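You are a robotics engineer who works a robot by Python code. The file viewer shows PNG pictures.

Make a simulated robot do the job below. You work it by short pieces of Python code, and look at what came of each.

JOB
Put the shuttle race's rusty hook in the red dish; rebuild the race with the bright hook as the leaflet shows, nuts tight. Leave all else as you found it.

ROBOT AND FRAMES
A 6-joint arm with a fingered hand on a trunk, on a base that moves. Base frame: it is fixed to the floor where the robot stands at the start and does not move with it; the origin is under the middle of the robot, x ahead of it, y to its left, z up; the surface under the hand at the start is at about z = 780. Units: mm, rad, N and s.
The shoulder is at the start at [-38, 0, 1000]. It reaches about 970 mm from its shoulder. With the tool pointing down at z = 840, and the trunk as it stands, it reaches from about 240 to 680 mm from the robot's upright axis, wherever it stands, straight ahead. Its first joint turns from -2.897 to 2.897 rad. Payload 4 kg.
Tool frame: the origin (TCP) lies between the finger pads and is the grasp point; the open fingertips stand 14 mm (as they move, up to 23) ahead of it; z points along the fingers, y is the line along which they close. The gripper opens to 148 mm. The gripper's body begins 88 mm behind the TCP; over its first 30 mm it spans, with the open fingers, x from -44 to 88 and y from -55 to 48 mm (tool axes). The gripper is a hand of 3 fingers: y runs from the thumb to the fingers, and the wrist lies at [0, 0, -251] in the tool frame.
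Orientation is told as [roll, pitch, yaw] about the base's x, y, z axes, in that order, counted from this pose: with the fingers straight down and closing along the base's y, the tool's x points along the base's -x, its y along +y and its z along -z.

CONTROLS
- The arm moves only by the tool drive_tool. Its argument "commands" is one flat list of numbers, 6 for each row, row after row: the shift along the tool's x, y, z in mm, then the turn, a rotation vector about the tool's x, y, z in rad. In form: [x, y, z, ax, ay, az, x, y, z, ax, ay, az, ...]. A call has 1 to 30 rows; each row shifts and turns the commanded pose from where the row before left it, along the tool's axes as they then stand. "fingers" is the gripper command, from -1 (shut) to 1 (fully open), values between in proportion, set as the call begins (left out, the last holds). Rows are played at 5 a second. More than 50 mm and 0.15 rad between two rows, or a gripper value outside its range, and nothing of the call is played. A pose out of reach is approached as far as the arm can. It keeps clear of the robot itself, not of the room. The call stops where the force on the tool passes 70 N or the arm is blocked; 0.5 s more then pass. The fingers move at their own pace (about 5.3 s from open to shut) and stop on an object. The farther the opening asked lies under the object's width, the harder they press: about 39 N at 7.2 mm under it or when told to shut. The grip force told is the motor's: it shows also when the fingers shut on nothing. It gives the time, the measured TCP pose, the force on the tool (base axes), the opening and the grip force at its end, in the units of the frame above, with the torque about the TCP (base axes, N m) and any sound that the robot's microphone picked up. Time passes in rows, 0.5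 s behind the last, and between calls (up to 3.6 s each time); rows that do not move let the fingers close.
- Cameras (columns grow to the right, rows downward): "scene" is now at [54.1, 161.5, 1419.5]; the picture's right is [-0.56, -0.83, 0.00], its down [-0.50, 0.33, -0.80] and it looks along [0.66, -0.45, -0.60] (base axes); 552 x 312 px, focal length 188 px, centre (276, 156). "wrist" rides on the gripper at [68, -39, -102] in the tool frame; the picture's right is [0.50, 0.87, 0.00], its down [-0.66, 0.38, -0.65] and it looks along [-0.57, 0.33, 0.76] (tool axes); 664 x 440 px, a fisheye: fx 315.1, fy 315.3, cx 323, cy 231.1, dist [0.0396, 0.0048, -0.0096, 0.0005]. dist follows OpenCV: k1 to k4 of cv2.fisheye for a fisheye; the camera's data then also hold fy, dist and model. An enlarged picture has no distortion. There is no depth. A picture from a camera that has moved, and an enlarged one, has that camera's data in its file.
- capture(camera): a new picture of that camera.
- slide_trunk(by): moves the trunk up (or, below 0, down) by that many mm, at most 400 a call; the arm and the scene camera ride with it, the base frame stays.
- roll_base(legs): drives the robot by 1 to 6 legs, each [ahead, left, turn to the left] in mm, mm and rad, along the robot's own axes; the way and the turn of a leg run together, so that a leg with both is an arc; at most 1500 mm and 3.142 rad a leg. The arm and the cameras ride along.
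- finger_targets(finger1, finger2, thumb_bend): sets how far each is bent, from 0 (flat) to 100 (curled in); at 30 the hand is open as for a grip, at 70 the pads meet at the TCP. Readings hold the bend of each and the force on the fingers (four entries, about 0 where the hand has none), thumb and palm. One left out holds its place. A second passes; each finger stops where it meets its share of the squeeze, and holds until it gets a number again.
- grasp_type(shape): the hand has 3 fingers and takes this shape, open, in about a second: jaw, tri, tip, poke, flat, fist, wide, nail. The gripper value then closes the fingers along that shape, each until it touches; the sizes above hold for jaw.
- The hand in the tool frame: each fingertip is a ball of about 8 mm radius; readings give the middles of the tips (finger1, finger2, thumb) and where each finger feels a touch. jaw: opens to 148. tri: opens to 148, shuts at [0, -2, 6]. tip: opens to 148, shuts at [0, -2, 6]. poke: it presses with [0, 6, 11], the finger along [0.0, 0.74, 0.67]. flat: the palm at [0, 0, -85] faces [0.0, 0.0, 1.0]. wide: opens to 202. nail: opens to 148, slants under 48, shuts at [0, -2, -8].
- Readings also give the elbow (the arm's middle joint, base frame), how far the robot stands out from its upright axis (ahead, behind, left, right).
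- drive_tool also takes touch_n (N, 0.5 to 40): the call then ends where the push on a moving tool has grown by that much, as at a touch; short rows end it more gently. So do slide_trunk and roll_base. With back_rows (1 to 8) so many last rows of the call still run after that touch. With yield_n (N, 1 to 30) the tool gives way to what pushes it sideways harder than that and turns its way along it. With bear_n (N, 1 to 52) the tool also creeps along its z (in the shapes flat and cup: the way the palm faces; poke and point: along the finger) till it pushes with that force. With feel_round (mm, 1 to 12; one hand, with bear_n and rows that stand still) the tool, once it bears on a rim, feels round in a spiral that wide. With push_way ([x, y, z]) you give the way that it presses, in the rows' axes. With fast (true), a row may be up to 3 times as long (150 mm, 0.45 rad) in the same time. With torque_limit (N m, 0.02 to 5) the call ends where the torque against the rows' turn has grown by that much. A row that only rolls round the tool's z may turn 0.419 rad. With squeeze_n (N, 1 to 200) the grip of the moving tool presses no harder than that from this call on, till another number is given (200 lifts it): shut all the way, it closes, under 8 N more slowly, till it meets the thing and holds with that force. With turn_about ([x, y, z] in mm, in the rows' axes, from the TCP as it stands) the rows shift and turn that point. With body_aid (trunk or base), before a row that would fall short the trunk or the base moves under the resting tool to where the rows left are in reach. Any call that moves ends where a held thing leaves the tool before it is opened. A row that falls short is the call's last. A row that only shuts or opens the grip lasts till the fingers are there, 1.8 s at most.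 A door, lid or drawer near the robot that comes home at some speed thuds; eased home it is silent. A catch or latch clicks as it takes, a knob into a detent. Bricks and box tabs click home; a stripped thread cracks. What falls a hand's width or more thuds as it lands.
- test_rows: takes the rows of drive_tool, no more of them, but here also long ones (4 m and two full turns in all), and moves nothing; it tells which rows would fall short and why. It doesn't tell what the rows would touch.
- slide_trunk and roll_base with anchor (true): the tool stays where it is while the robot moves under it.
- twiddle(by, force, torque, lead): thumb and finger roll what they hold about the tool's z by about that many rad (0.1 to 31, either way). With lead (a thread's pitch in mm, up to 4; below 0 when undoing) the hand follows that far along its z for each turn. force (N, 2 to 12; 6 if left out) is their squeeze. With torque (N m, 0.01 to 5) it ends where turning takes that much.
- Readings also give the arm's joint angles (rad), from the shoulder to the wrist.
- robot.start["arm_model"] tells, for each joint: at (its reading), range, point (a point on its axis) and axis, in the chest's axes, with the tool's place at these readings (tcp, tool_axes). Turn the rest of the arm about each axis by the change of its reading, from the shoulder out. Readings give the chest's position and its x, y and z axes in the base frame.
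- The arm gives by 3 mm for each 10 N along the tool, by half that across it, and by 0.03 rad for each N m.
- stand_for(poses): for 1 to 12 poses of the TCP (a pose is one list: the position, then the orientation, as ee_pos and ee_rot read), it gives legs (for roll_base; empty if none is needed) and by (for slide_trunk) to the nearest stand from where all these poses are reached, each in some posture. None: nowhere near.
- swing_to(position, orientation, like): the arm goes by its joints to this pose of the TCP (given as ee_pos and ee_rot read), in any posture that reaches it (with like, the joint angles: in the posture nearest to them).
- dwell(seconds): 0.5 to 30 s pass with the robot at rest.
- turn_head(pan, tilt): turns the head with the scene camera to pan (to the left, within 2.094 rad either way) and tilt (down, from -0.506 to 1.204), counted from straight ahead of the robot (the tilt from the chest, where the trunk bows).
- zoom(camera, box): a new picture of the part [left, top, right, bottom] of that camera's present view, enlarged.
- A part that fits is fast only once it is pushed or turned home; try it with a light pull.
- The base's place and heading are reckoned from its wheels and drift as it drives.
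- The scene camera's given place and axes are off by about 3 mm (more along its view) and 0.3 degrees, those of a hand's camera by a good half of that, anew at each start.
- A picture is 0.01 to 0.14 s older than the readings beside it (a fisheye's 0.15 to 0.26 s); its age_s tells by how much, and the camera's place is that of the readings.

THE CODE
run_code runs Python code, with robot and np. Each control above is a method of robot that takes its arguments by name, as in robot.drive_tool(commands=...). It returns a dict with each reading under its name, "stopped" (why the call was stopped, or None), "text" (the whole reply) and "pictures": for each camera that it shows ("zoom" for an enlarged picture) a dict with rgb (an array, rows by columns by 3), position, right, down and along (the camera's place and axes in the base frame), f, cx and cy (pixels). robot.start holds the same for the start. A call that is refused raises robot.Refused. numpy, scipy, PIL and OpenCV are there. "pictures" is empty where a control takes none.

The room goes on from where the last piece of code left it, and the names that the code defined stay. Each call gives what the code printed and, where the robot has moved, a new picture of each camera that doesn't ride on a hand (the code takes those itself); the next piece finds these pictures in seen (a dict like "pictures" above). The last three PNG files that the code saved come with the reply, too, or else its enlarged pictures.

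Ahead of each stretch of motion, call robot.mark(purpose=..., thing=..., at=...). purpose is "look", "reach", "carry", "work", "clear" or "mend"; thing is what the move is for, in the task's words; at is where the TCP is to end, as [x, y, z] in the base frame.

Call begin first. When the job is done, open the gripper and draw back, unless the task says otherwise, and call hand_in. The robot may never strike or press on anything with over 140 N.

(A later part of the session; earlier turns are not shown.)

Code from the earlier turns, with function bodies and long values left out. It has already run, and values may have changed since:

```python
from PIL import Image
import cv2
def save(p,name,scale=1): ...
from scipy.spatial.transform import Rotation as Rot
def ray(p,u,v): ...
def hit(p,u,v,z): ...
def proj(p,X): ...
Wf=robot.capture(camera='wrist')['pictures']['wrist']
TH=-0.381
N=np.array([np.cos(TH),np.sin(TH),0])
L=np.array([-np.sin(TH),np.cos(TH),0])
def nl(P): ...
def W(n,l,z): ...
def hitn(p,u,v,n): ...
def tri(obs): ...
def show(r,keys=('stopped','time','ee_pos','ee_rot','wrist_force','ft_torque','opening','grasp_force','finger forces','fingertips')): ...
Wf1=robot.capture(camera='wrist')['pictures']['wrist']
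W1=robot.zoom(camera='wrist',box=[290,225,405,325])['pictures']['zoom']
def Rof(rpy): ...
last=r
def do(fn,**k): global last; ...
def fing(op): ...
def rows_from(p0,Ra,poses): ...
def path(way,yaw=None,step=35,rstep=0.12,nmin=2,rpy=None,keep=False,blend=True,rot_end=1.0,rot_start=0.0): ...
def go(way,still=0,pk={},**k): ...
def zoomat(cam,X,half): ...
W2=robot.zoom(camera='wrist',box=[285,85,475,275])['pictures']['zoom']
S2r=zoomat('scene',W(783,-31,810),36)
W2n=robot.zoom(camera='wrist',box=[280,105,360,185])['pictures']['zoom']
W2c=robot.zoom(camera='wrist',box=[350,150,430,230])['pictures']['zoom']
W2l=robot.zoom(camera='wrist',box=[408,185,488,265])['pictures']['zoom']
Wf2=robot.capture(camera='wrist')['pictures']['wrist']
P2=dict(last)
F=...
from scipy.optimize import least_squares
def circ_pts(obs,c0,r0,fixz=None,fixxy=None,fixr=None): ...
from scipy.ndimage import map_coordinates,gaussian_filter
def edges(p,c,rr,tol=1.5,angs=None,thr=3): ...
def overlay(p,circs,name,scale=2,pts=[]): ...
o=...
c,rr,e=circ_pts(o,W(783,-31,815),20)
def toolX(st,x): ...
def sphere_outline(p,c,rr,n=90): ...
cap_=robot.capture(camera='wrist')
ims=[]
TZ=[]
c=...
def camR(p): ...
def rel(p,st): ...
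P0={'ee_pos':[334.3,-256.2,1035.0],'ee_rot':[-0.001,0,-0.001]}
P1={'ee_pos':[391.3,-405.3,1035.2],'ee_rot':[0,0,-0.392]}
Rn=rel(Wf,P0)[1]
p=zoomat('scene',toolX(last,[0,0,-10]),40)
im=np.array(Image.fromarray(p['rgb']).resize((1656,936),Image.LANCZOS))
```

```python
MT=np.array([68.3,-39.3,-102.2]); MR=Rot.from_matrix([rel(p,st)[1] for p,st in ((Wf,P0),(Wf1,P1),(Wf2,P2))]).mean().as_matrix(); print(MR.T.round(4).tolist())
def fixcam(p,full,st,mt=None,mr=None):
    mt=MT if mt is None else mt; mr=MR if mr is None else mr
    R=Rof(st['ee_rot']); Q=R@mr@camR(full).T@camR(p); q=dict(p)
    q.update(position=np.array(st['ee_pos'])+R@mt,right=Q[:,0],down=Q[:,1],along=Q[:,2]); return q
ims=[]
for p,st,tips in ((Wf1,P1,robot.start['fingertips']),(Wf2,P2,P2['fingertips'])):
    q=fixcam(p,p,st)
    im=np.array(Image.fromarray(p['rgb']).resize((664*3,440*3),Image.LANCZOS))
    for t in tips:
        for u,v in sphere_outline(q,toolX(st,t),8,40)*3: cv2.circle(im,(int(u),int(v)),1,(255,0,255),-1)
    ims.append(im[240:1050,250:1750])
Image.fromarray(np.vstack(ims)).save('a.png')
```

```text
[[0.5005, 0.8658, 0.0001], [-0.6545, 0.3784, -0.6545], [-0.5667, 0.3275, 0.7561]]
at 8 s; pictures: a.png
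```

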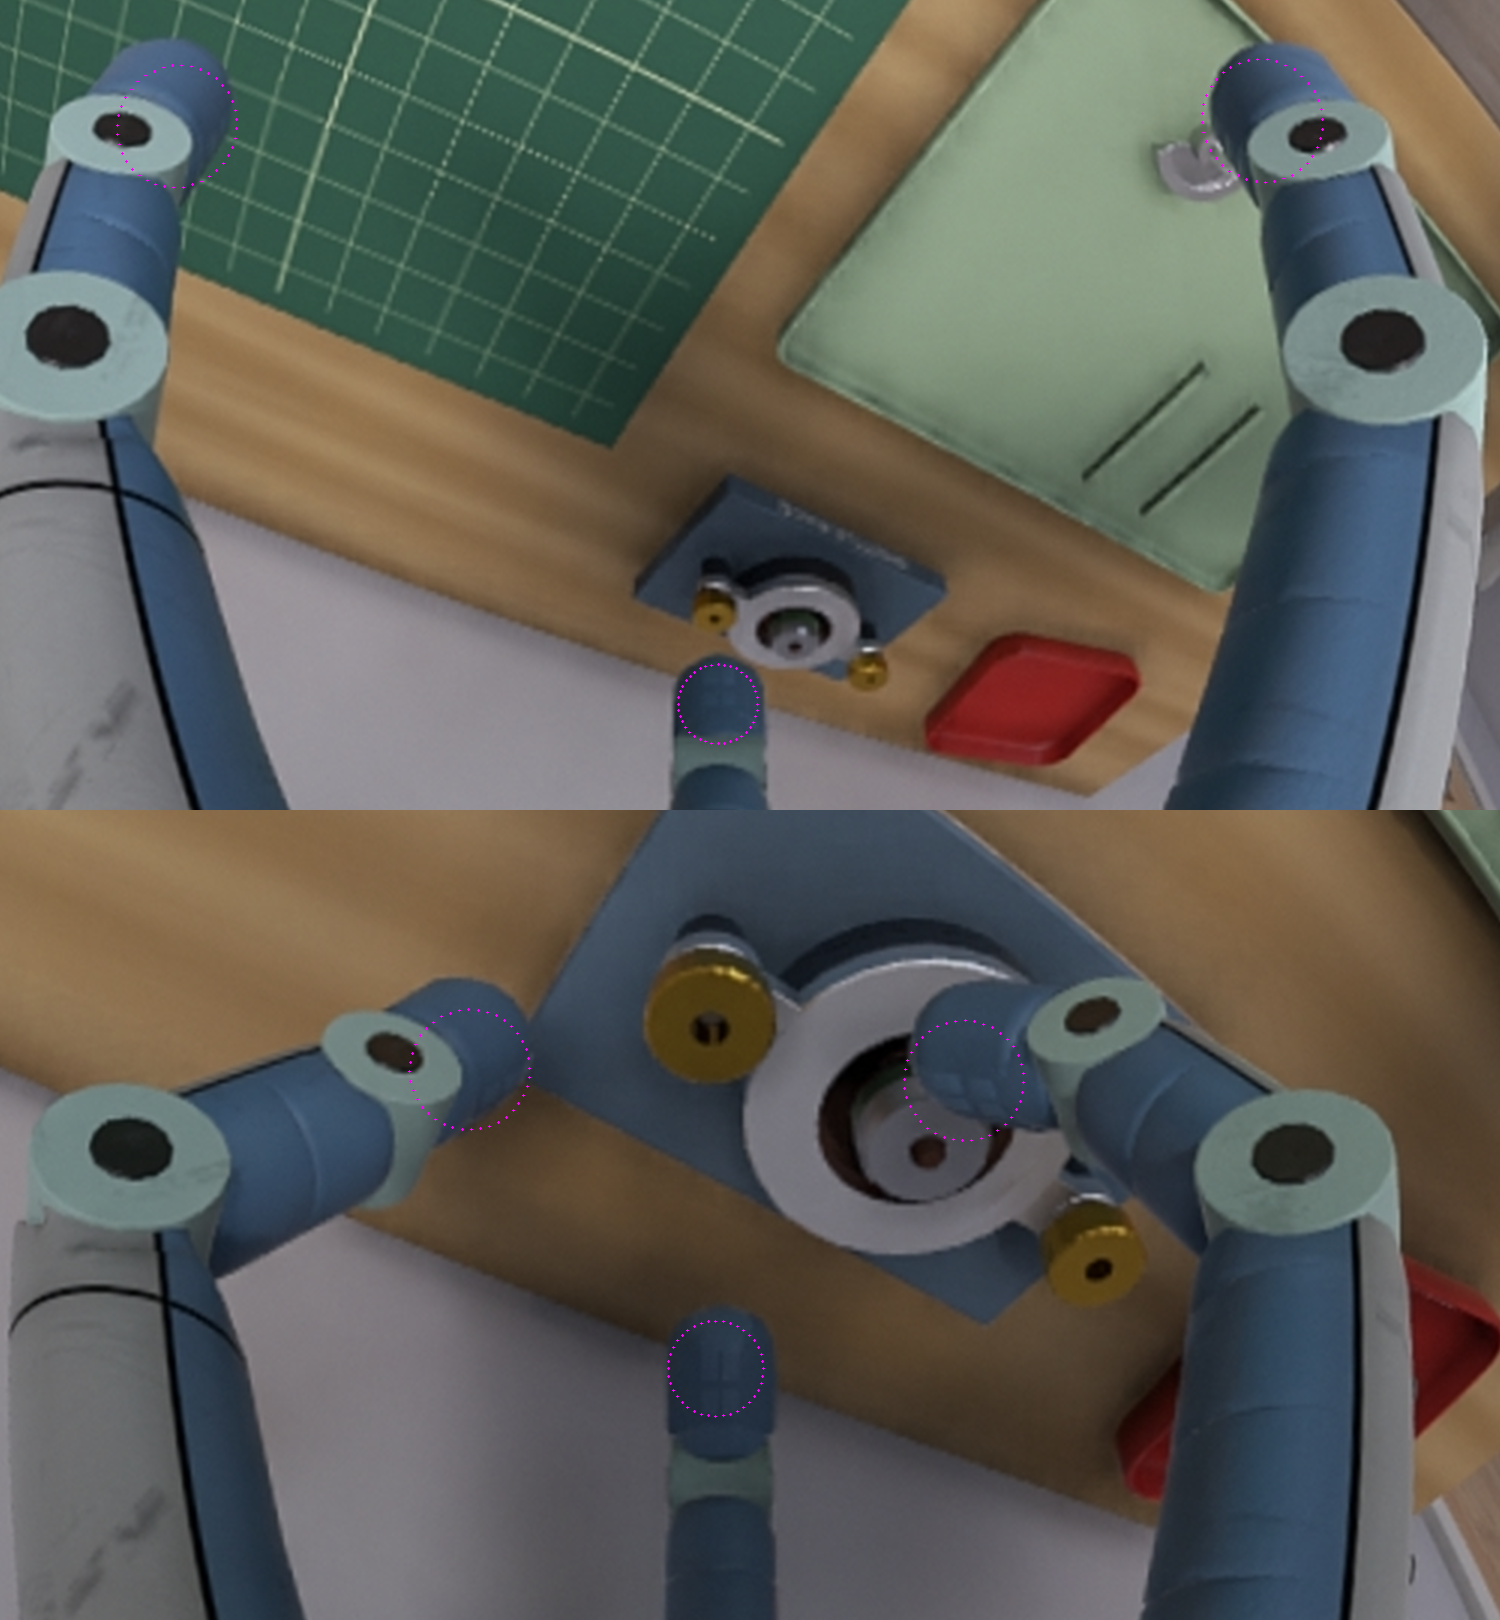

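```python
A1=fixcam(W1,Wf1,P1);A2=fixcam(W2,Wf2,P2);A2n=fixcam(W2n,Wf2,P2);A2c=fixcam(W2c,Wf2,P2);A2l=fixcam(W2l,Wf2,P2)
G={}
for k,o in F.items():
    X,e=tri([(A1,*o[0][1:]),(A2,*o[1][1:])]); G[k]=X; print(k,nl(X),e)
def fitc(ps,c,rr,tols=(2,1,0.6),angs=None,**k):
    for tol in tols:
        o=sum([edges(p,c,rr,tol,angs) for p in ps],[])
        c,rr,e=circ_pts(o,c,rr,**k)
    return c,rr,e,len(o)
c,rr,e,n=fitc([A1,A2],G['cap']-[0,0,10],20.5); print('ring in',nl(c),rr,e,n); ringc=c
c,rr,e,n=fitc([A1,A2],ringc,35.5,angs=np.arange(-60,100,3)); print('ring out',nl(c),rr,e,n)
for k,pp in (('nutR',A2n),('nutL',A2l),('cap',A2c)):
    c,rr,e,n=fitc([A1,pp],G[k],3.3,tols=(1,.6,.4)); print(k,'hole',nl(c),rr,e,n); G[k]=c
cc=G['cap']
overlay(A1,[(ringc,20.5),(cc,11.2),(cc-[0,0,1.5],12.6),(cc-[0,0,9],12.6),(cc-[0,0,14],12.6),(ringc-[0,0,1],35.5),(ringc-[0,0,8],35.5),(ringc-[0,0,22],35.5),(G['nutR']-[0,0,1],11.3),(G['nutR']-[0,0,11],11.3),(G['nutR']-[0,0,21],9.5),(G['nutR']-[0,0,35],7.5)],'a.png',2.6)
```

```text
nutL [781.08  16.78 832.01] [1. 1.]
nutR [775.   -85.56 831.03] [0.02 0.02]
cap [778.34 -34.02 828.01] [0.46 0.46]
BL [833.21  38.37 792.72] [0.78 0.78]
ring in [779.09 -33.73 816.28] 21.131750589263824 0.12329510743768601 102
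ring out [778.73 -32.75 814.86] 37.226598810774675 0.09350592695656701 95
nutR hole [775.02 -85.55 831.21] 3.388744576922518 0.06256394090760797 142
nutL hole [780.86  16.12 831.6 ] 3.294472605882477 0.08827122448075997 83
cap hole [778.14 -33.9  828.35] 3.9550605794082916 0.09528042468638165 84
at 8 s; pictures: a.png
```

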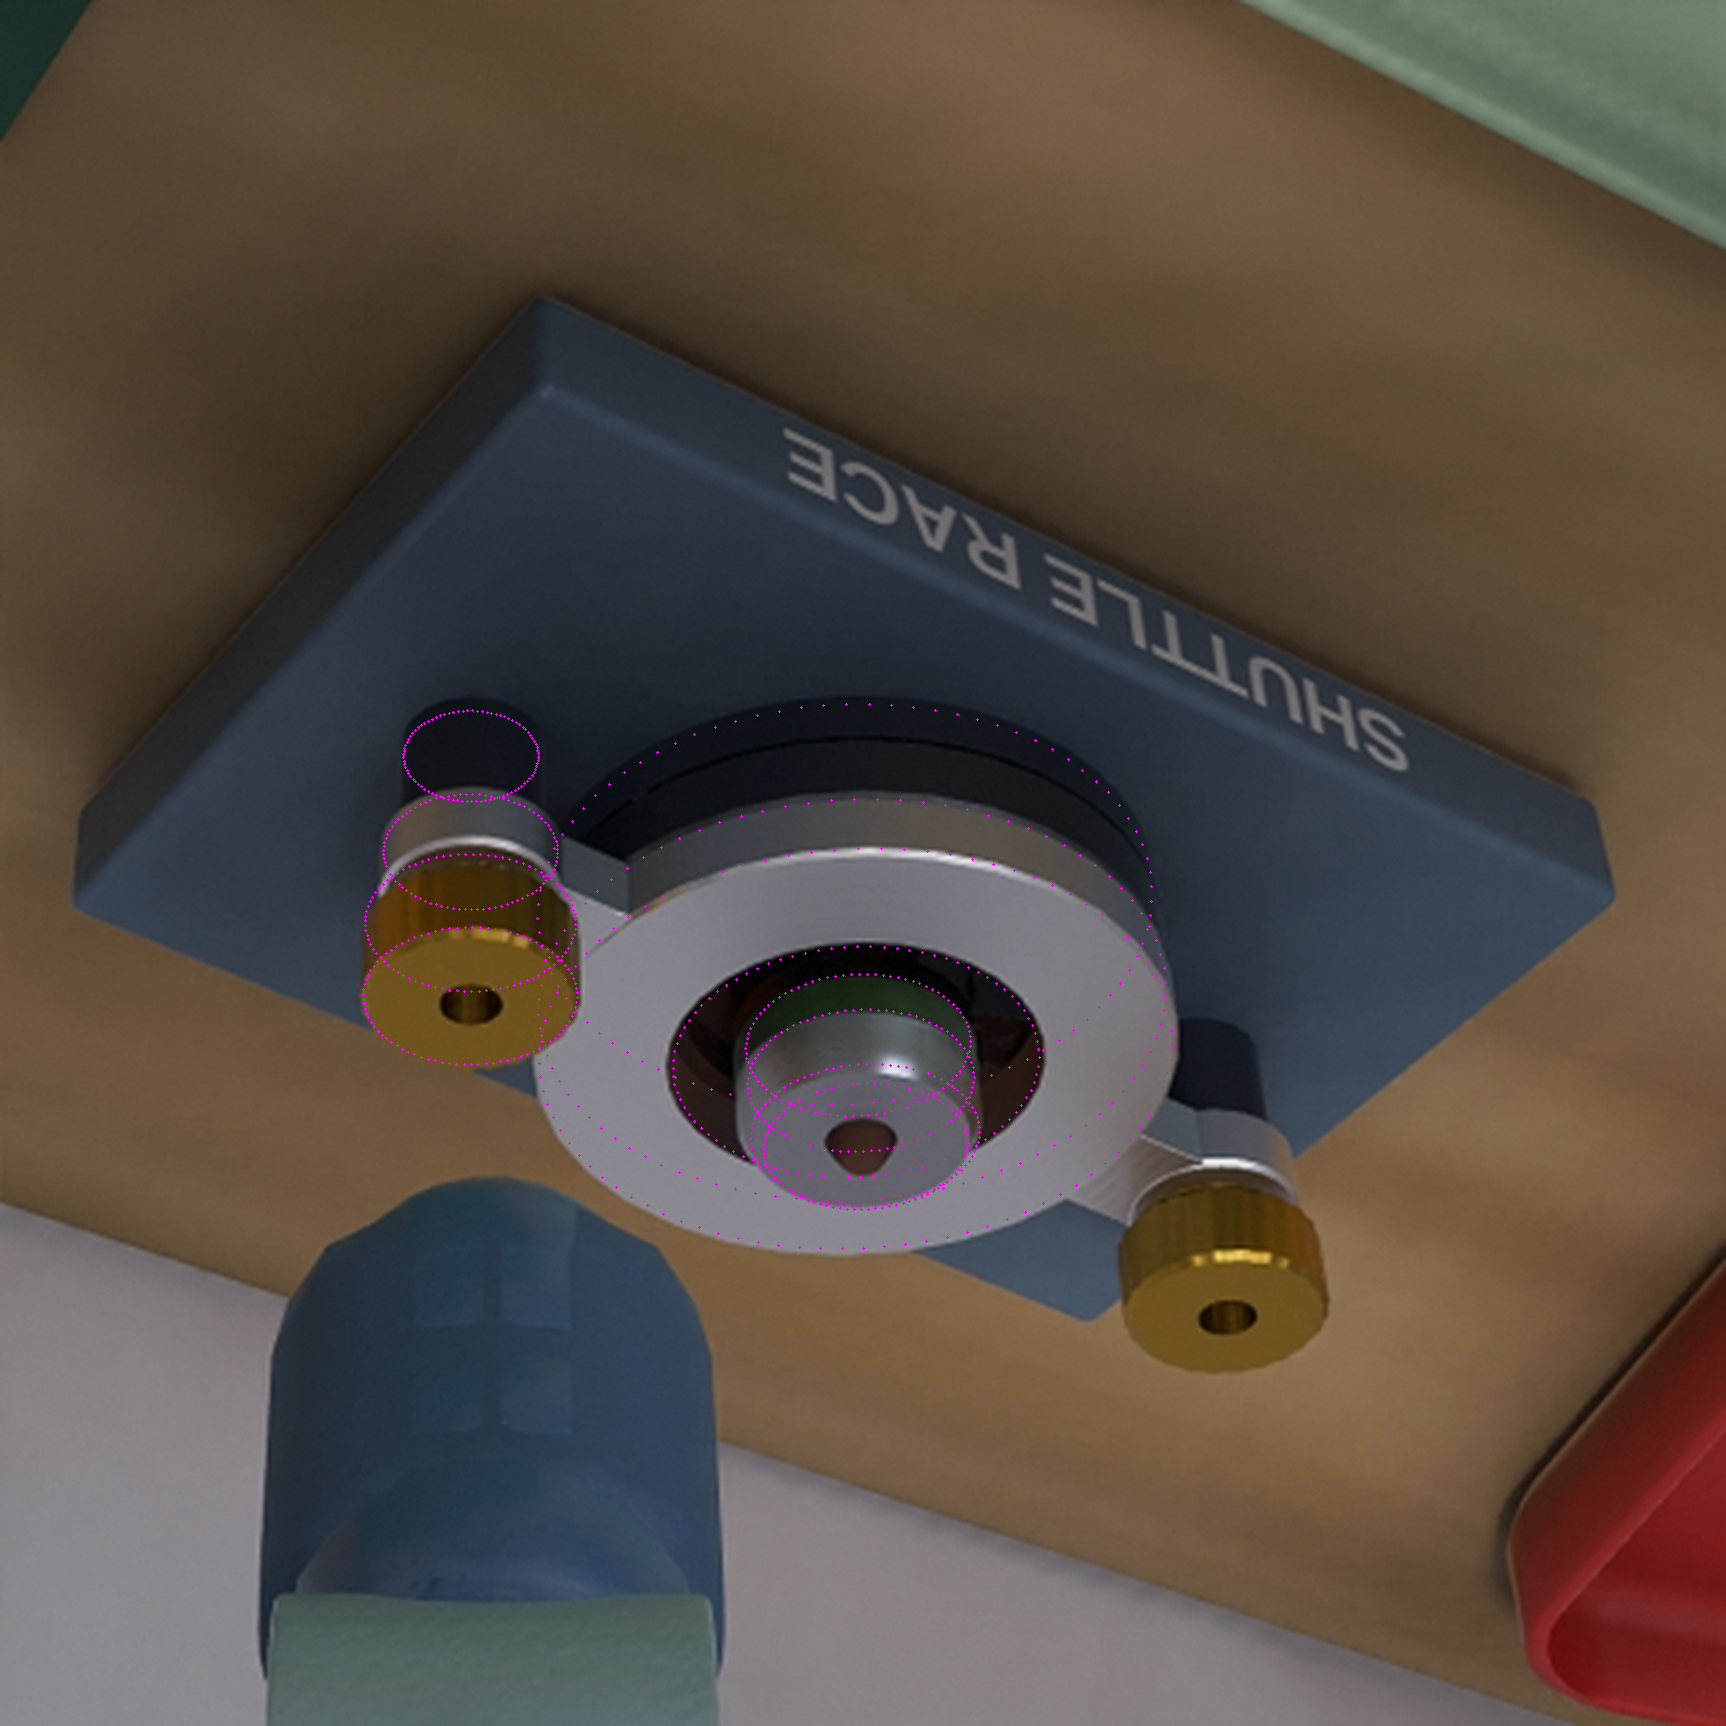

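```python
YR=TH-0.058; YW=YR-np.pi/6
def snap(targets,half=45):
    full=robot.capture(camera='wrist')['pictures']['wrist']; st={'ee_pos':list(last['ee_pos']),'ee_rot':list(last['ee_rot']),'fingertips':last['fingertips']}
    out={'full':full,'st':st}; ff=fixcam(full,full,st)
    for k,X in targets.items():
        h=half
        if isinstance(X,tuple): X,h=X
        u,v=proj(ff,X)[0]
        try: out[k]=robot.zoom(camera='wrist',box=[float(max(0,u-h)),float(max(0,v-h)),float(min(664,u+h)),float(min(440,v+h))])['pictures']['zoom']
        except Exception as ex: print(k,ex)
    return out
def V(s,k,mt=None,mr=None): return fixcam(s[k],s['full'],s['st'],mt,mr)
t=W(778.2,-34.2,858)
robot.mark(purpose='reach',thing='bobbin case',at=W(778.2,-34.2,831.5).tolist())
r=go([t],yaw=YW,fingers=fing(38),still=1); show(r)
s3=snap({'all':(G['cap'],120),'cap':G['cap'],'nutR':G['nutR'],'nutL':G['nutL']})
print(rel(s3['full'],s3['st'])[0])
overlay(V(s3,'all'),[(G['cap'],3.95),(G['nutR'],3.3),(G['nutL'],3.3),(ringc,21)],'a.png')
```

```text
stopped: None; time: 9.6; ee_pos: [708.4, -322.0, 858.2]; ee_rot: [-0.003, -0.006, -0.961]; wrist_force: [0.1, 0.2, 0.0]; ft_torque: [0.01, -0.03, 0.04]; opening: 38.6; grasp_force: 0.2; finger forces: [0.0, 0.0, 0.0, 0.0, 0.0, 0.1]; fingertips: [[23.2, 14.6, 5.9], [-22.3, 14.1, 6.0], [-0.3, -27.4, 6.4]] | nl [777.34 -35.49 858.2 ]
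    joints allow a turn about the tool's z of [4.014, -1.92]
[  67.74  -38.43 -102.39]
at 10 s; pictures: scene, a.png
```

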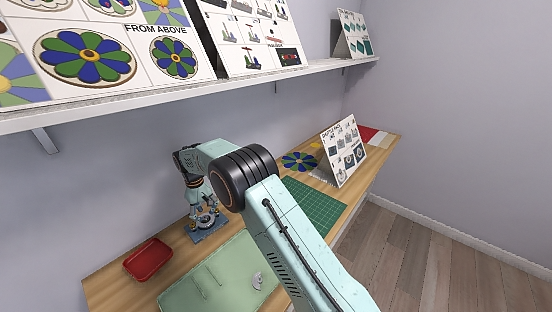

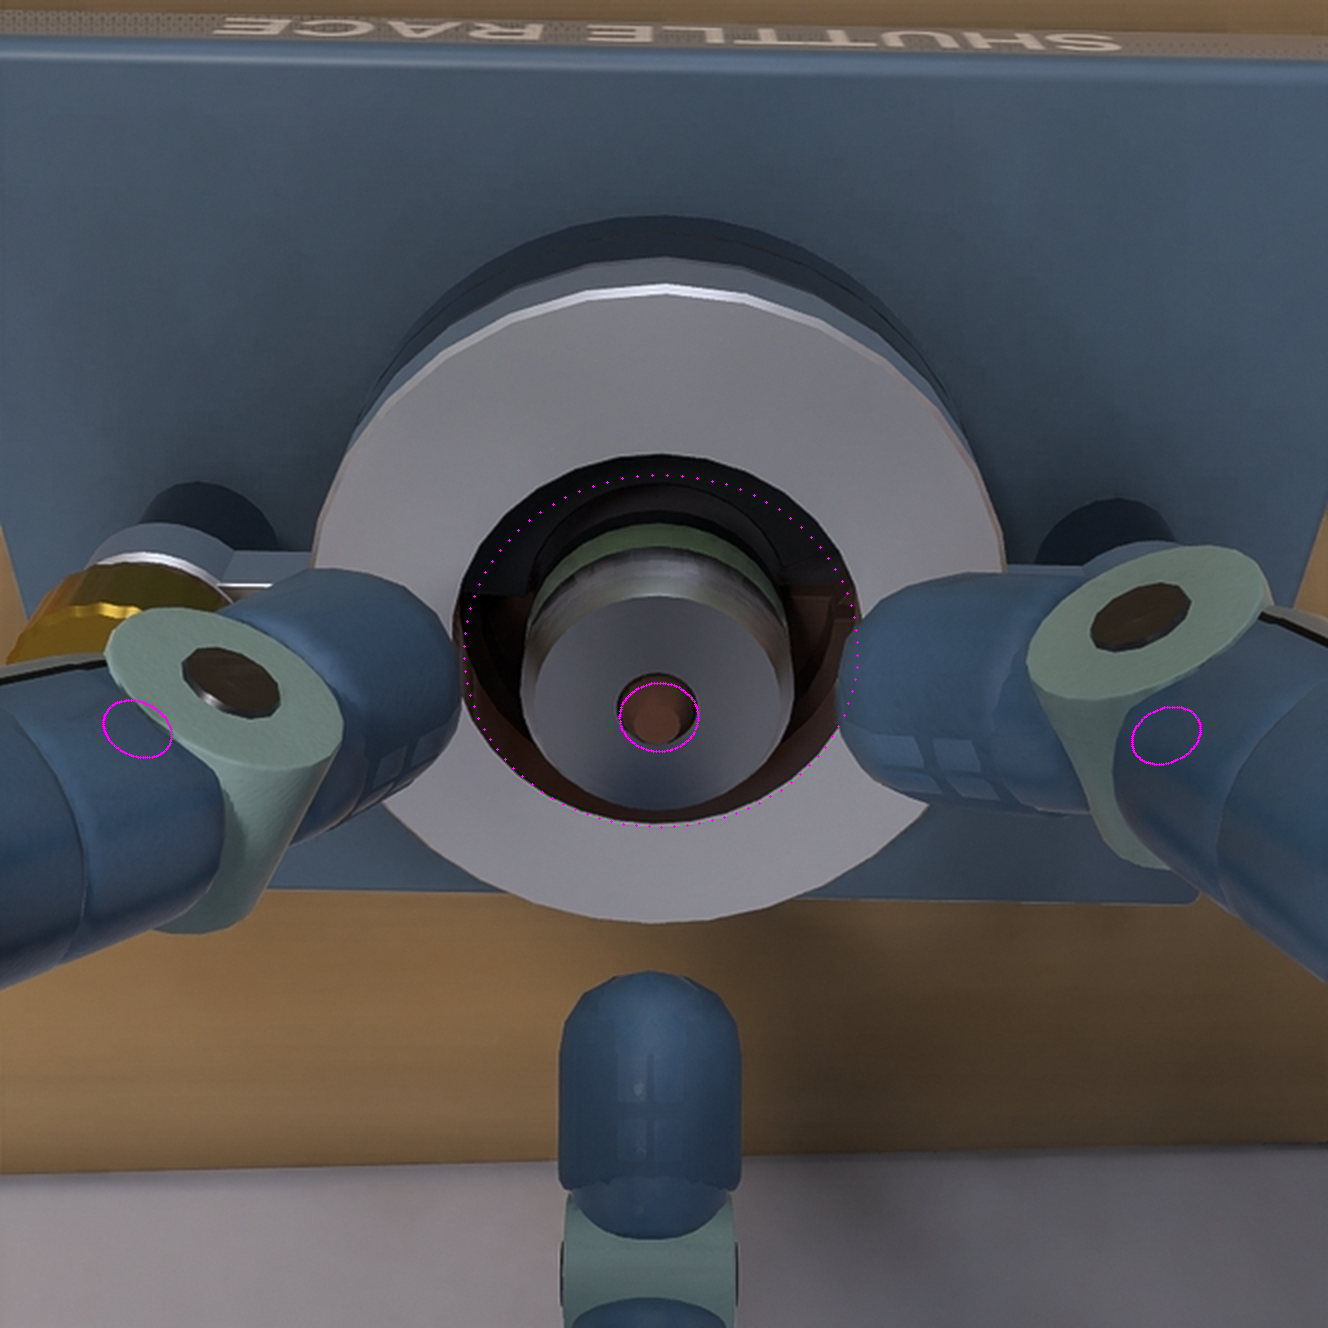

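```python
A3=V(s3,'all');A3c=V(s3,'cap')
for ps in ([A1,A2,A3],[A2,A3],[A1,A3]):
    c,rr,e,n=fitc(ps,W(778,-34,817),21.3,tols=(2.5,1.5,1,.8)); print('ring in',nl(c),rr,e,n)
for ps in ([A1,A2c,A3c],[A2c,A3c],[A1,A3c]):
    c,rr,e,n=fitc(ps,G['cap'],3.95,tols=(1.2,.8,.5)); print('cap hole',nl(c),rr,e,n)
for z in (816,817,818):
  for p in (A1,A2,A3):
    c,rr,e,n=fitc([p],W(778,-34,z),21.3,tols=(2.5,1.5,1,.8),fixz=z); print('ring in',nl(c),rr,e,n)
save(s3['cap'],'a.png',1.5)
```

```text
ring in [777.23 -33.98 817.79] 21.64878688618437 0.27116707922897376 158
ring in [777.06 -33.94 817.86] 21.61634575990929 0.17495856196024917 116
ring in [777.7  -34.75 817.58] 21.03347332384645 0.11893647880090086 103
cap hole [778.   -33.9  828.58] 4.055614610266702 0.08855581155411318 130
cap hole [777.92 -33.84 828.48] 3.9974005241366934 0.12158042522253742 101
cap hole [777.59 -34.16 827.71] 4.081315117709414 0.1009189249958895 112
ring in [779.42 -33.6  816.  ] 21.16732362630235 0.0625741960877697 59
ring in [778.76 -32.83 816.  ] 21.704160141747458 0.03957927070050715 55
ring in [777.95 -34.06 816.  ] 21.82084675263632 0.03716956467044241 66
ring in [778.38 -34.33 817.  ] 21.102512838553203 0.06130018012945371 59
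ring in [778.32 -33.37 817.  ] 21.58190928549466 0.03925676135435374 56
ring in [777.4  -34.03 817.  ] 21.67197375547433 0.03754933061940591 65
ring in [777.34 -35.06 818.  ] 21.034610116154187 0.05446614292803531 59
ring in [777.9 -33.9 818. ] 21.453130242741466 0.03838961646185268 56
ring in [776.85 -34.   818.  ] 21.521797492037336 0.036702063669149965 65
at 10 s; pictures: a.png
```

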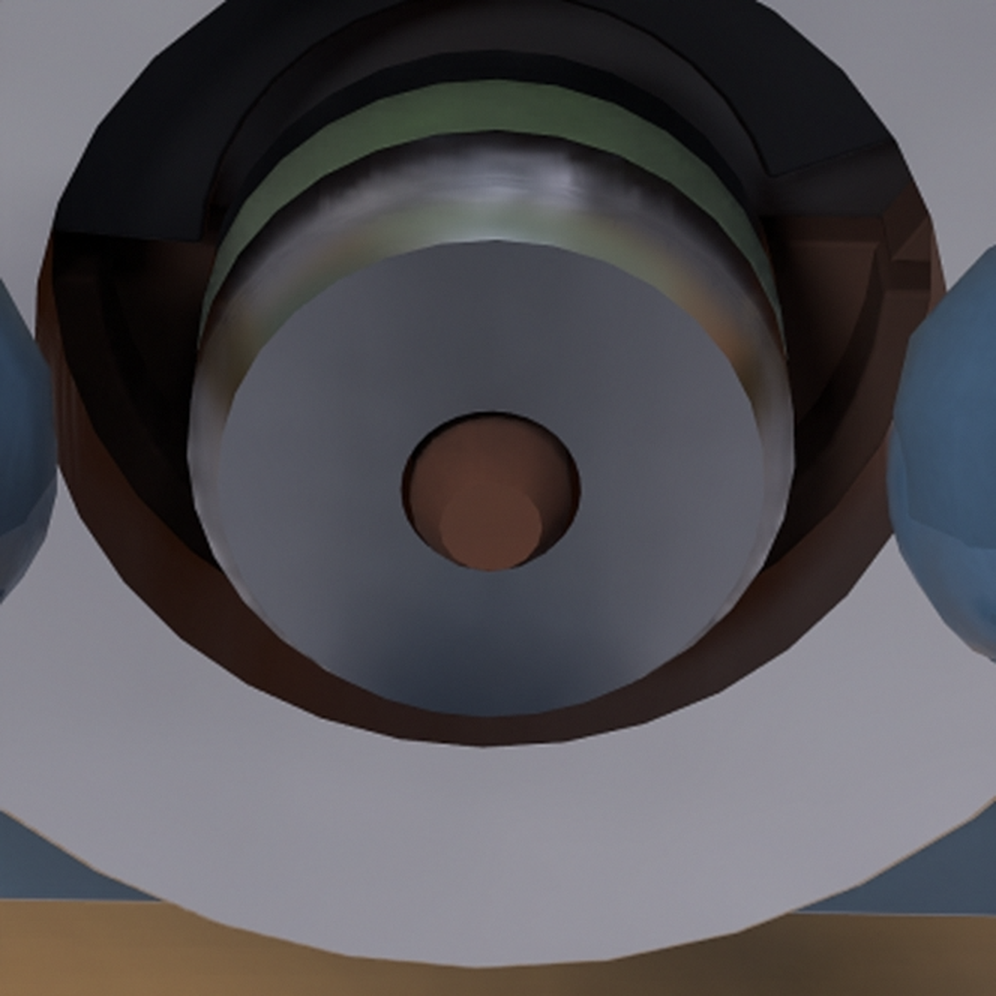

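```python
def down(to,slow_from,fast=5,slow=1.2,rpy=None,**k):
    p0=np.array(last['ee_pos'],float);Ra=Rof(last['ee_rot']); to=np.array(to,float)
    Rb=Rof(rpy) if rpy is not None else Ra
    n1=max(1,int(np.ceil((p0[2]-slow_from)/fast))) if p0[2]>slow_from else 0
    mid=np.r_[to[:2],min(slow_from,p0[2])]
    rv=Rot.from_matrix(Ra.T@Rb).as_rotvec()
    poses=[]
    for i in range(1,n1+1):
        a=min(1,i/max(1,n1*0.6)); q=p0+(mid-p0)*a; q[2]=p0[2]+(mid[2]-p0[2])*i/n1
        poses.append((q,Ra@Rot.from_rotvec(rv*a).as_matrix()))
    n2=max(1,int(np.ceil((mid[2]-to[2])/slow)))
    poses+=[(mid+(to-mid)*i/n2,Rb) for i in range(1,n2+1)]
    extra=k.pop('extra',[])
    return do('drive_tool',commands=rows_from(p0,Ra,poses)+extra,**k)
r=down(W(777.8,-34.4,828),842,rpy=[0,0,YW],touch_n=2); print(r['text']); print(nl(r['ee_pos']))
s4=snap({'all':(G['cap'],120),'cap':(G['cap'],55)})
overlay(V(s4,'all'),[(G['cap'],3.95),(W(777.5,-34,817.5),21.5)],'a.png')
save(zoomat('scene',W(778,-34,820),30),'b.png',2)
```

```text
time: 12.5
ee_pos: [709.9, -321.3, 834.8]
ee_rot: [-0.002, 0.003, -0.958]
wrist_force: [-0.9, -0.2, 0.1]
ft_torque: [-0.01, 0.01, -0.01]
opening: 38.9
grasp_force: 0.1
shape: tip
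bend: [60.0, 60.0, 60.0]
finger forces: [0.0, 0.5, 0.0, 0.0, 0.0, 0.0]
fingertips: [[23.2, 14.6, 5.9], [-22.3, 14.1, 6.0], [-0.3, -27.4, 6.4]]
touch: [-, [-23.9, 11.6, 15.8], -]
joint angles: [0.093, 0.681, 0.0, 1.169, 0.019, 1.098, -1.105]
elbow: [425.7, -166.8, 1210.9]
joints allow a turn about the tool's z of: [4.014, -1.92]
trunk travel left (down, up): [-150.0, 167.0]
robot x, y, heading: [186.2, -36.8, -0.392]
stands out: [663.0, 316.0, 365.0, 260.0]
chest position: [120.7, -14.6, 1006.4]
chest axes: [[0.9054, -0.3764, -0.1961], [0.3839, 0.9234, 0.0], [0.1811, -0.0753, 0.9806]]
head pan, tilt: [-0.852, 0.55]
stopped in row 12: the force on the tool changed by as much as was asked; the commanded pose now lies on the row's line, as far along as the tool got
[778.47 -34.29 834.8 ]
at 12 s; pictures: scene, a.png, b.png
```

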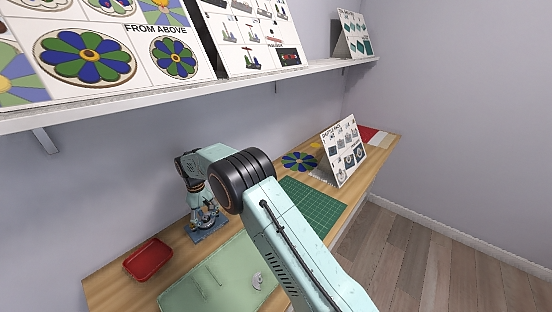

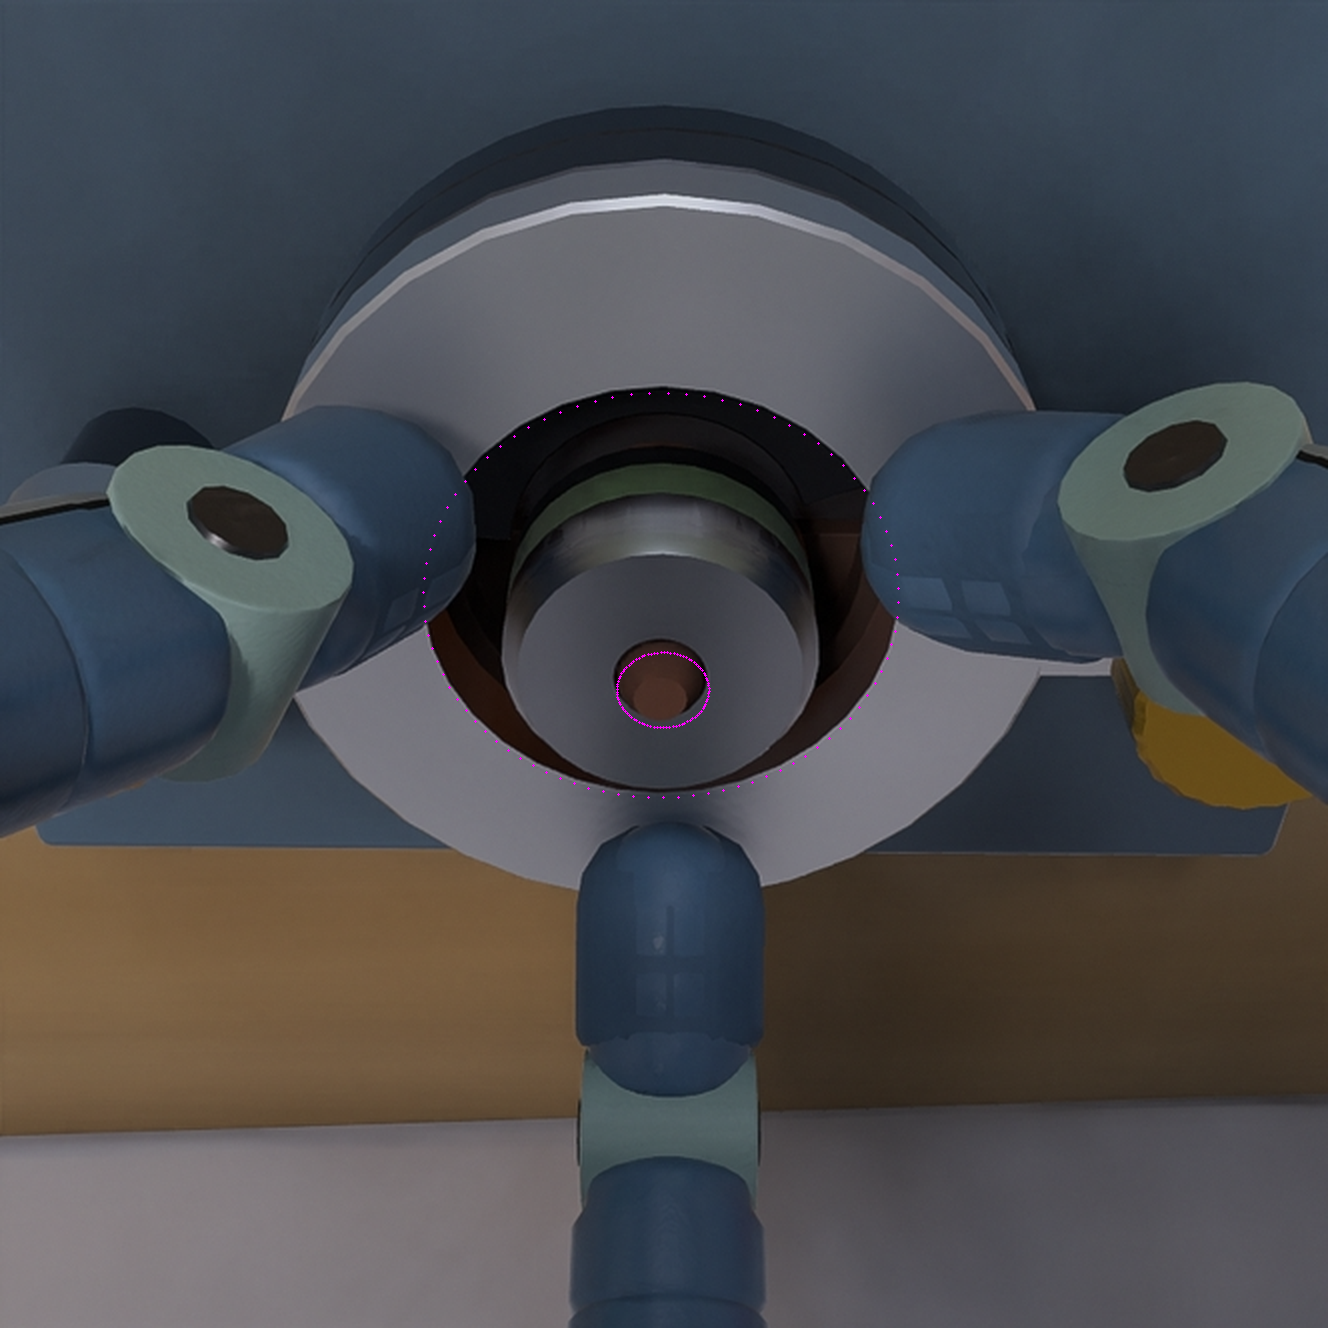

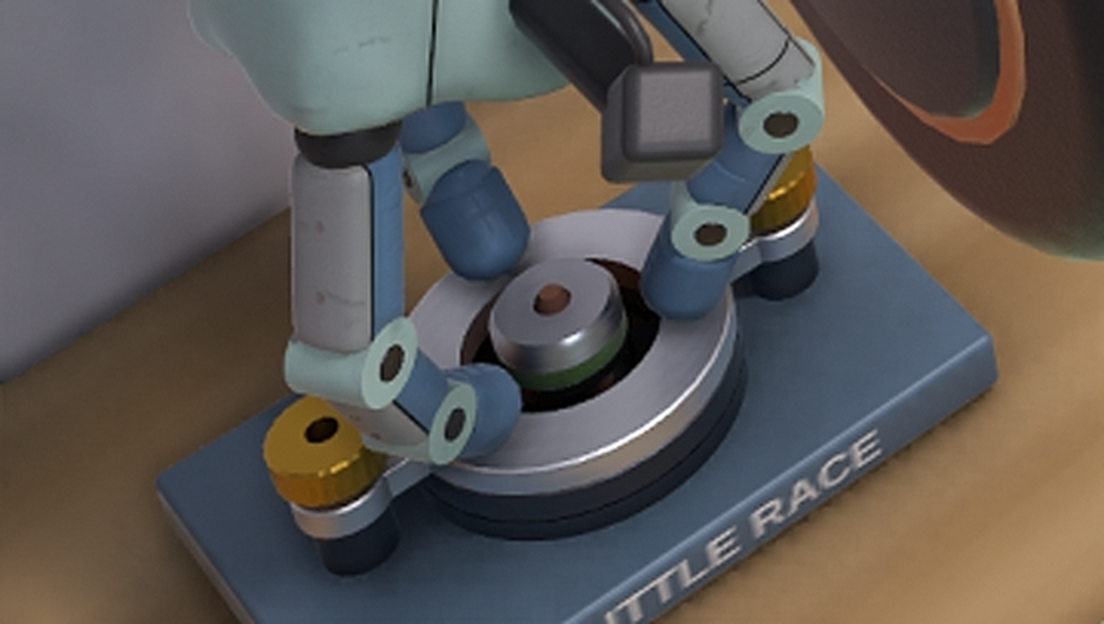

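```python
def nudge(d,still=0,n=1,dyaw=0,**k):
    R=Rof(last['ee_rot']); v=R.T@W(*d)/n
    return do('drive_tool',commands=([float(x) for x in v]+[0.,0.,float(-dyaw/n)])*n+[0.]*6*still,**k)
r=nudge([-0.7,-0.6,0.1],still=3,fingers=-1,squeeze_n=8); show(r)
s5=snap({'all':(G['cap'],120),'cap':(G['cap'],55)})
overlay(V(s5,'all'),[(G['cap'],3.95),(W(777.5,-34,817.5),21.5)],'a.png',1.5)
save(zoomat('scene',W(778,-34,820),25),'b.png',2)
```

```text
stopped: None; time: 14.5; ee_pos: [709.1, -320.1, 835.0]; ee_rot: [-0.002, 0.003, -0.958]; wrist_force: [0.0, -0.8, 0.3]; ft_torque: [0.03, -0.01, 0.01]; opening: 23.3; grasp_force: 7.9; finger forces: [6.4, 6.1, 0.1, 0.0, 6.1, 0.0]; fingertips: [[16.3, 8.3, 5.0], [-16.4, 8.9, 5.0], [-0.9, -18.3, 5.0]] | nl [777.28 -33.47 835.  ]
    mean force [0.15, -0.05, 0.07]
    touch [[12.6, 5.9, 5.5], [-11.2, 7.5, 5.1], [0.9, -13.0, 4.7]]
    joints allow a turn about the tool's z of [4.014, -1.92]
at 15 s; pictures: scene, a.png, b.png
```

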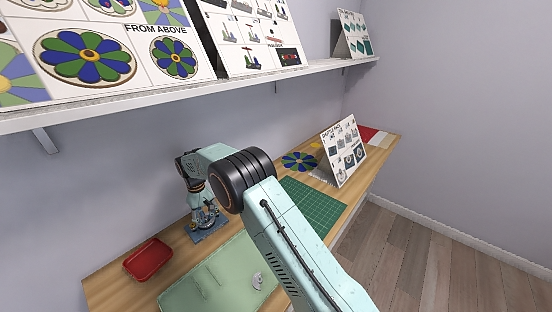

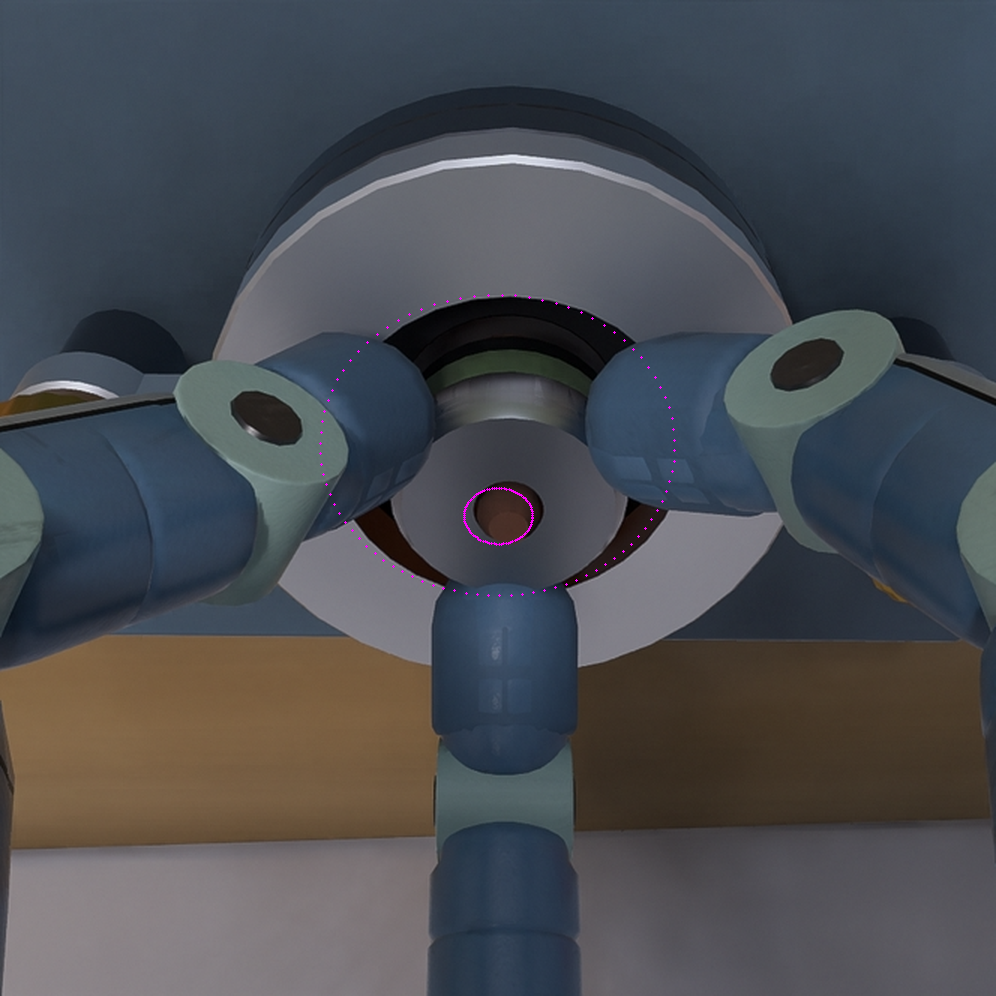

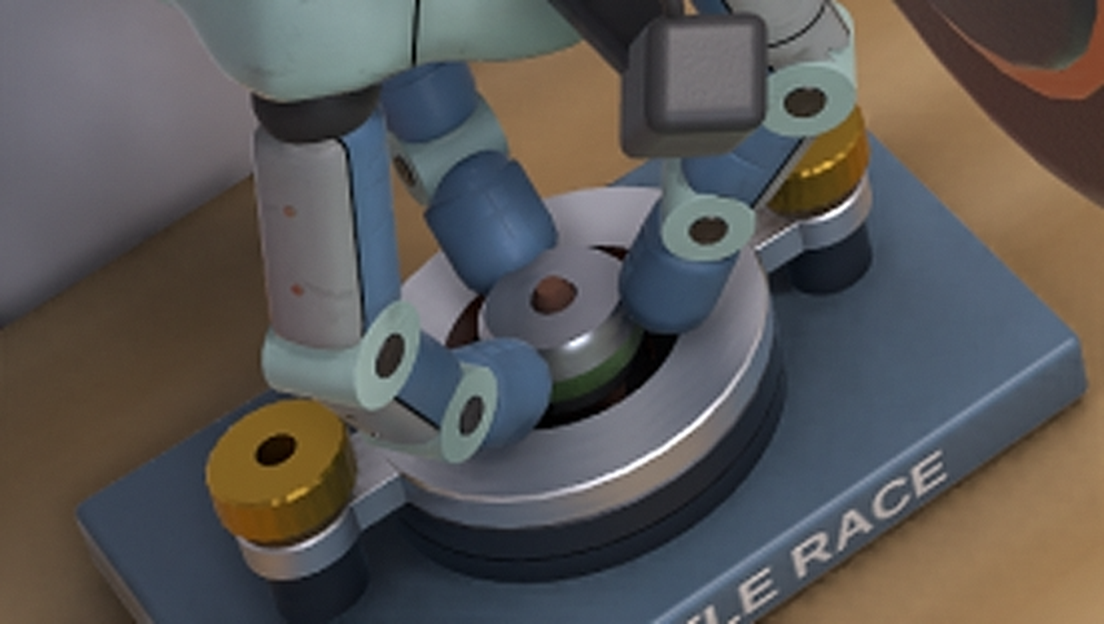

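```python
robot.mark(purpose='carry',thing='bobbin case',at=W(777.5,-34.5,872).tolist())
c=[]
for dz in (2,3,4,5,6,6,6,5): c+=[0,0,-dz,0,0,0]
r=do('drive_tool',commands=c); show(r)
s6=snap({'all':(G['cap'],120),'held':(toolX(last,[0,0,6]),55),'pin':(G['cap'],55)})
save(s6['all'],'a.png',1.5)
save(zoomat('scene',W(778,-34,830),30),'b.png',2)
ST=zoomat('scene',W(560,40,785),95); save(ST,'c.png',2)
```

```text
stopped: None; time: 16.5; ee_pos: [710.4, -320.2, 871.7]; ee_rot: [-0.002, 0.003, -0.958]; wrist_force: [0.1, -0.3, -0.9]; ft_torque: [0.0, 0.0, 0.01]; opening: 23.7; grasp_force: 8.2; finger forces: [6.7, 6.5, 0.0, 0.1, 6.3, 0.0]; fingertips: [[16.3, 8.3, 5.0], [-16.4, 8.9, 5.0], [0.1, -18.3, 5.8]] | nl [778.53 -33.08 871.7 ]
    touch [[11.2, 5.8, 4.7], [-10.9, 7.6, 5.1], [0.5, -12.8, 5.0]]
    joints allow a turn about the tool's z of [4.014, -1.92]
Traceback (most recent call last):
  File "code25", line 9, in <module>
    ST=zoomat('scene',W(560,40,785),95); save(ST,'c.png',2)
  File "code15", line 5, in zoomat
    return robot.zoom(camera=cam,box=[float(u-half),float(v-hy),float(u+half),float(v+hy)])['pictures']['zoom']
           ~~~~~~~~~~^^^^^^^^^^^^^^^^^^^^^^^^^^^^^^^^^^^^^^^^^^^^^^^^^^^^^^^^^^^^^^^^^^^^^^
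Refused: 328.58007362804125 is not a number from 0 to 312
at 17 s; pictures: scene, a.png, b.png
```

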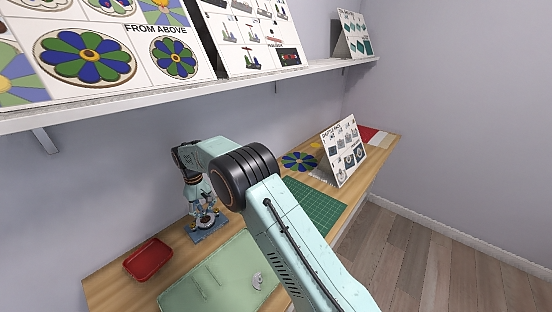

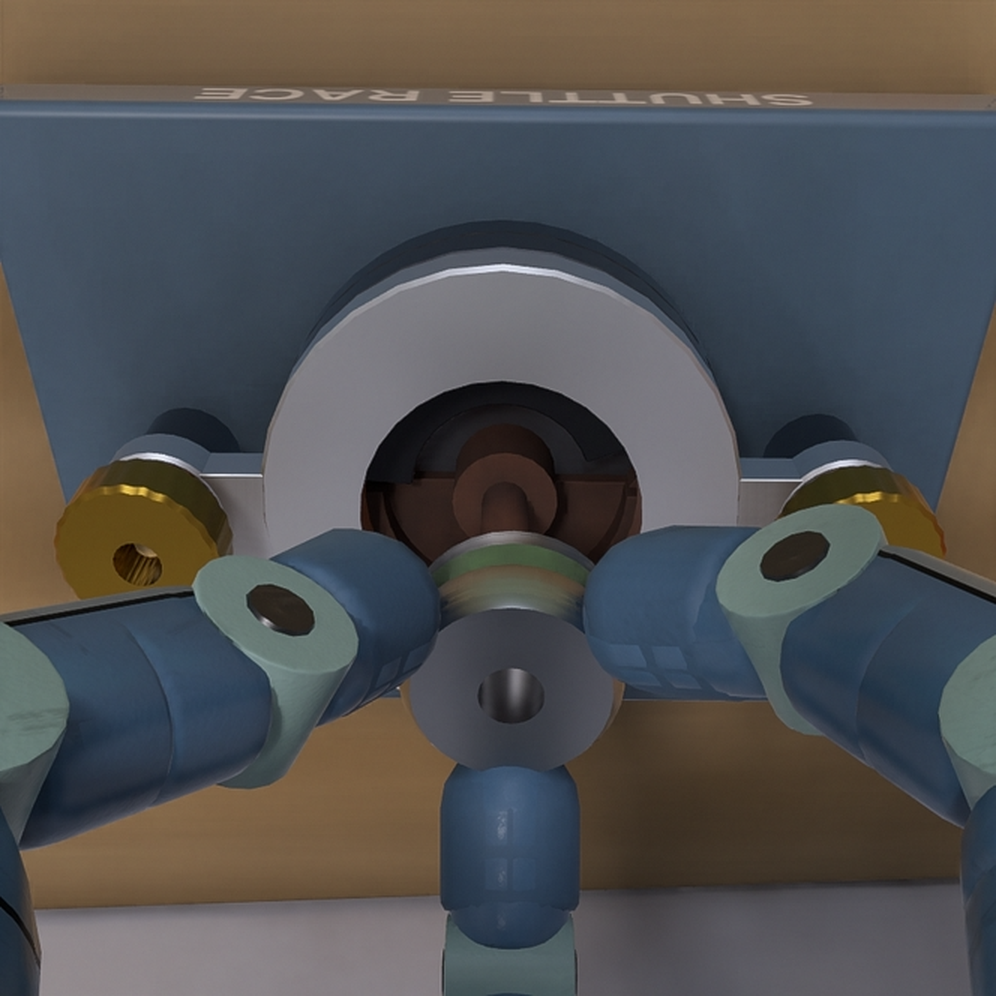

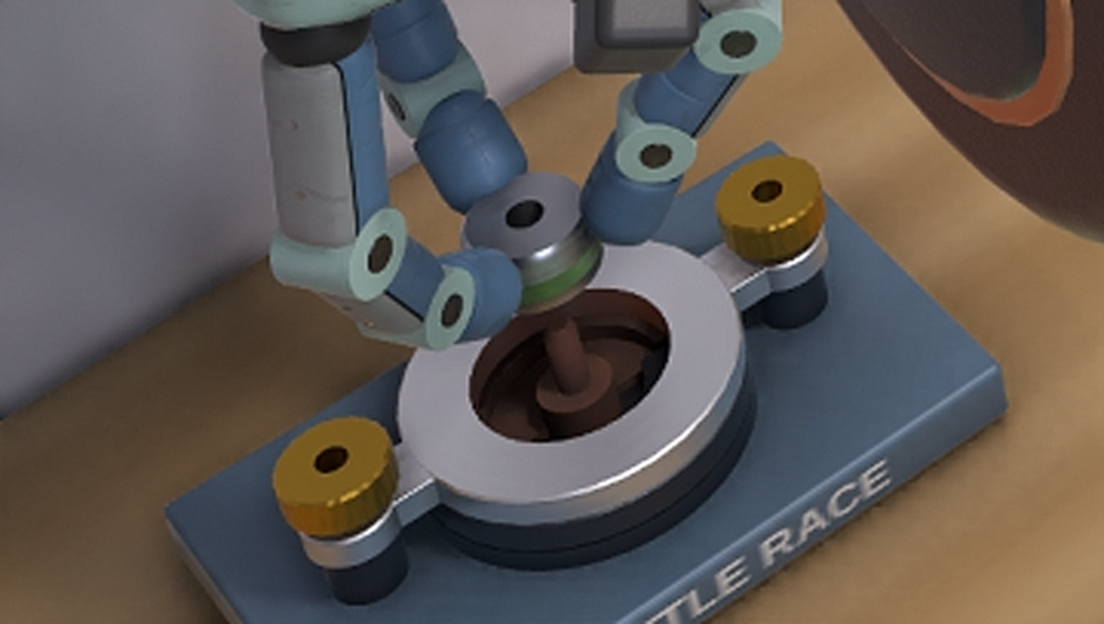

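```python
def zoomat(cam,X,half):
    p=robot.capture(camera=cam)['pictures'][cam]
    u,v=proj(p,X)[0]; hy=half if cam=='wrist' else half*312/552; H_,W_=p['rgb'].shape[:2]
    return robot.zoom(camera=cam,box=[float(max(0,u-half)),float(max(0,v-hy)),float(min(W_,u+half)),float(min(H_,v+hy))])['pictures']['zoom']
ST=robot.zoom(camera='scene',box=[145,222,305,312])['pictures']['zoom']; save(ST,'c.png',2)
q=fixcam(Wf1,Wf1,P1)
for n,(u,v) in dict(r1a=(726,301),r1b=(667,359),r2a=(754,323),r2b=(696,376),cFR=(690,78),cBR=(513,297),cBL=(735,416),d1=(625,437),d2=(694,455),d3=(655,502),d4=(587,490)).items(): print(n,nl(hit(q,u/1.5,v/1.5,785 if n[0]!='d' else 800)))
def intool(st,X): return Rof(st['ee_rot']).T@(X-np.array(st['ee_pos']))
h=V(s6,'held')
for zt in (2,4,6):
    c0=toolX(s6['st'],[0,0,zt]); c0=hit(V(s6,'all'),511/1.5,695/1.5,c0[2])
    c,rr,e,n=fitc([h],c0,4,tols=(1,.6),fixz=c0[2]); c2,r2,e,n=fitc([h],c,12,tols=(.8,.5),fixz=c0[2]); print(zt,intool(s6['st'],c),rr,intool(s6['st'],c2),r2)
c=hit(V(s6,'all'),511/1.5,695/1.5,871.7-5)
overlay(h,[(c,4),(c-[0,0,1.5],13.4),(c-[0,0,16],13.4),(c-[0,0,18],13.4)],'a.png',1.5)
```

```text
r1a [542.83  58.1  785.  ]
r1b [631.36  56.92 785.  ]
r2a [544.69 109.21 785.  ]
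r2b [633.06 106.74 785.  ]
cFR [ 408.7 -116.1  785. ]
cBR [ 646.42 -126.28  785.  ]
cBL [656.73 211.85 785.  ]
d1 [741.2  88.3 800. ]
d2 [728.13 202.   800.  ]
d3 [839.   238.97 800.  ]
d4 [855.23 121.16 800.  ]
2 [ 3.48 -1.14  2.01] 3.889576394285292 [ 3.51 -1.07  2.01] 11.786055731129156
4 [ 2.24 -0.41  4.01] 3.963785084620391 [ 2.26 -0.35  4.01] 12.00009375391687
6 [1.   0.32 6.  ] 4.039835095480754 [1.01 0.38 6.  ] 12.220954378416977
at 17 s; pictures: c.png, a.png
```

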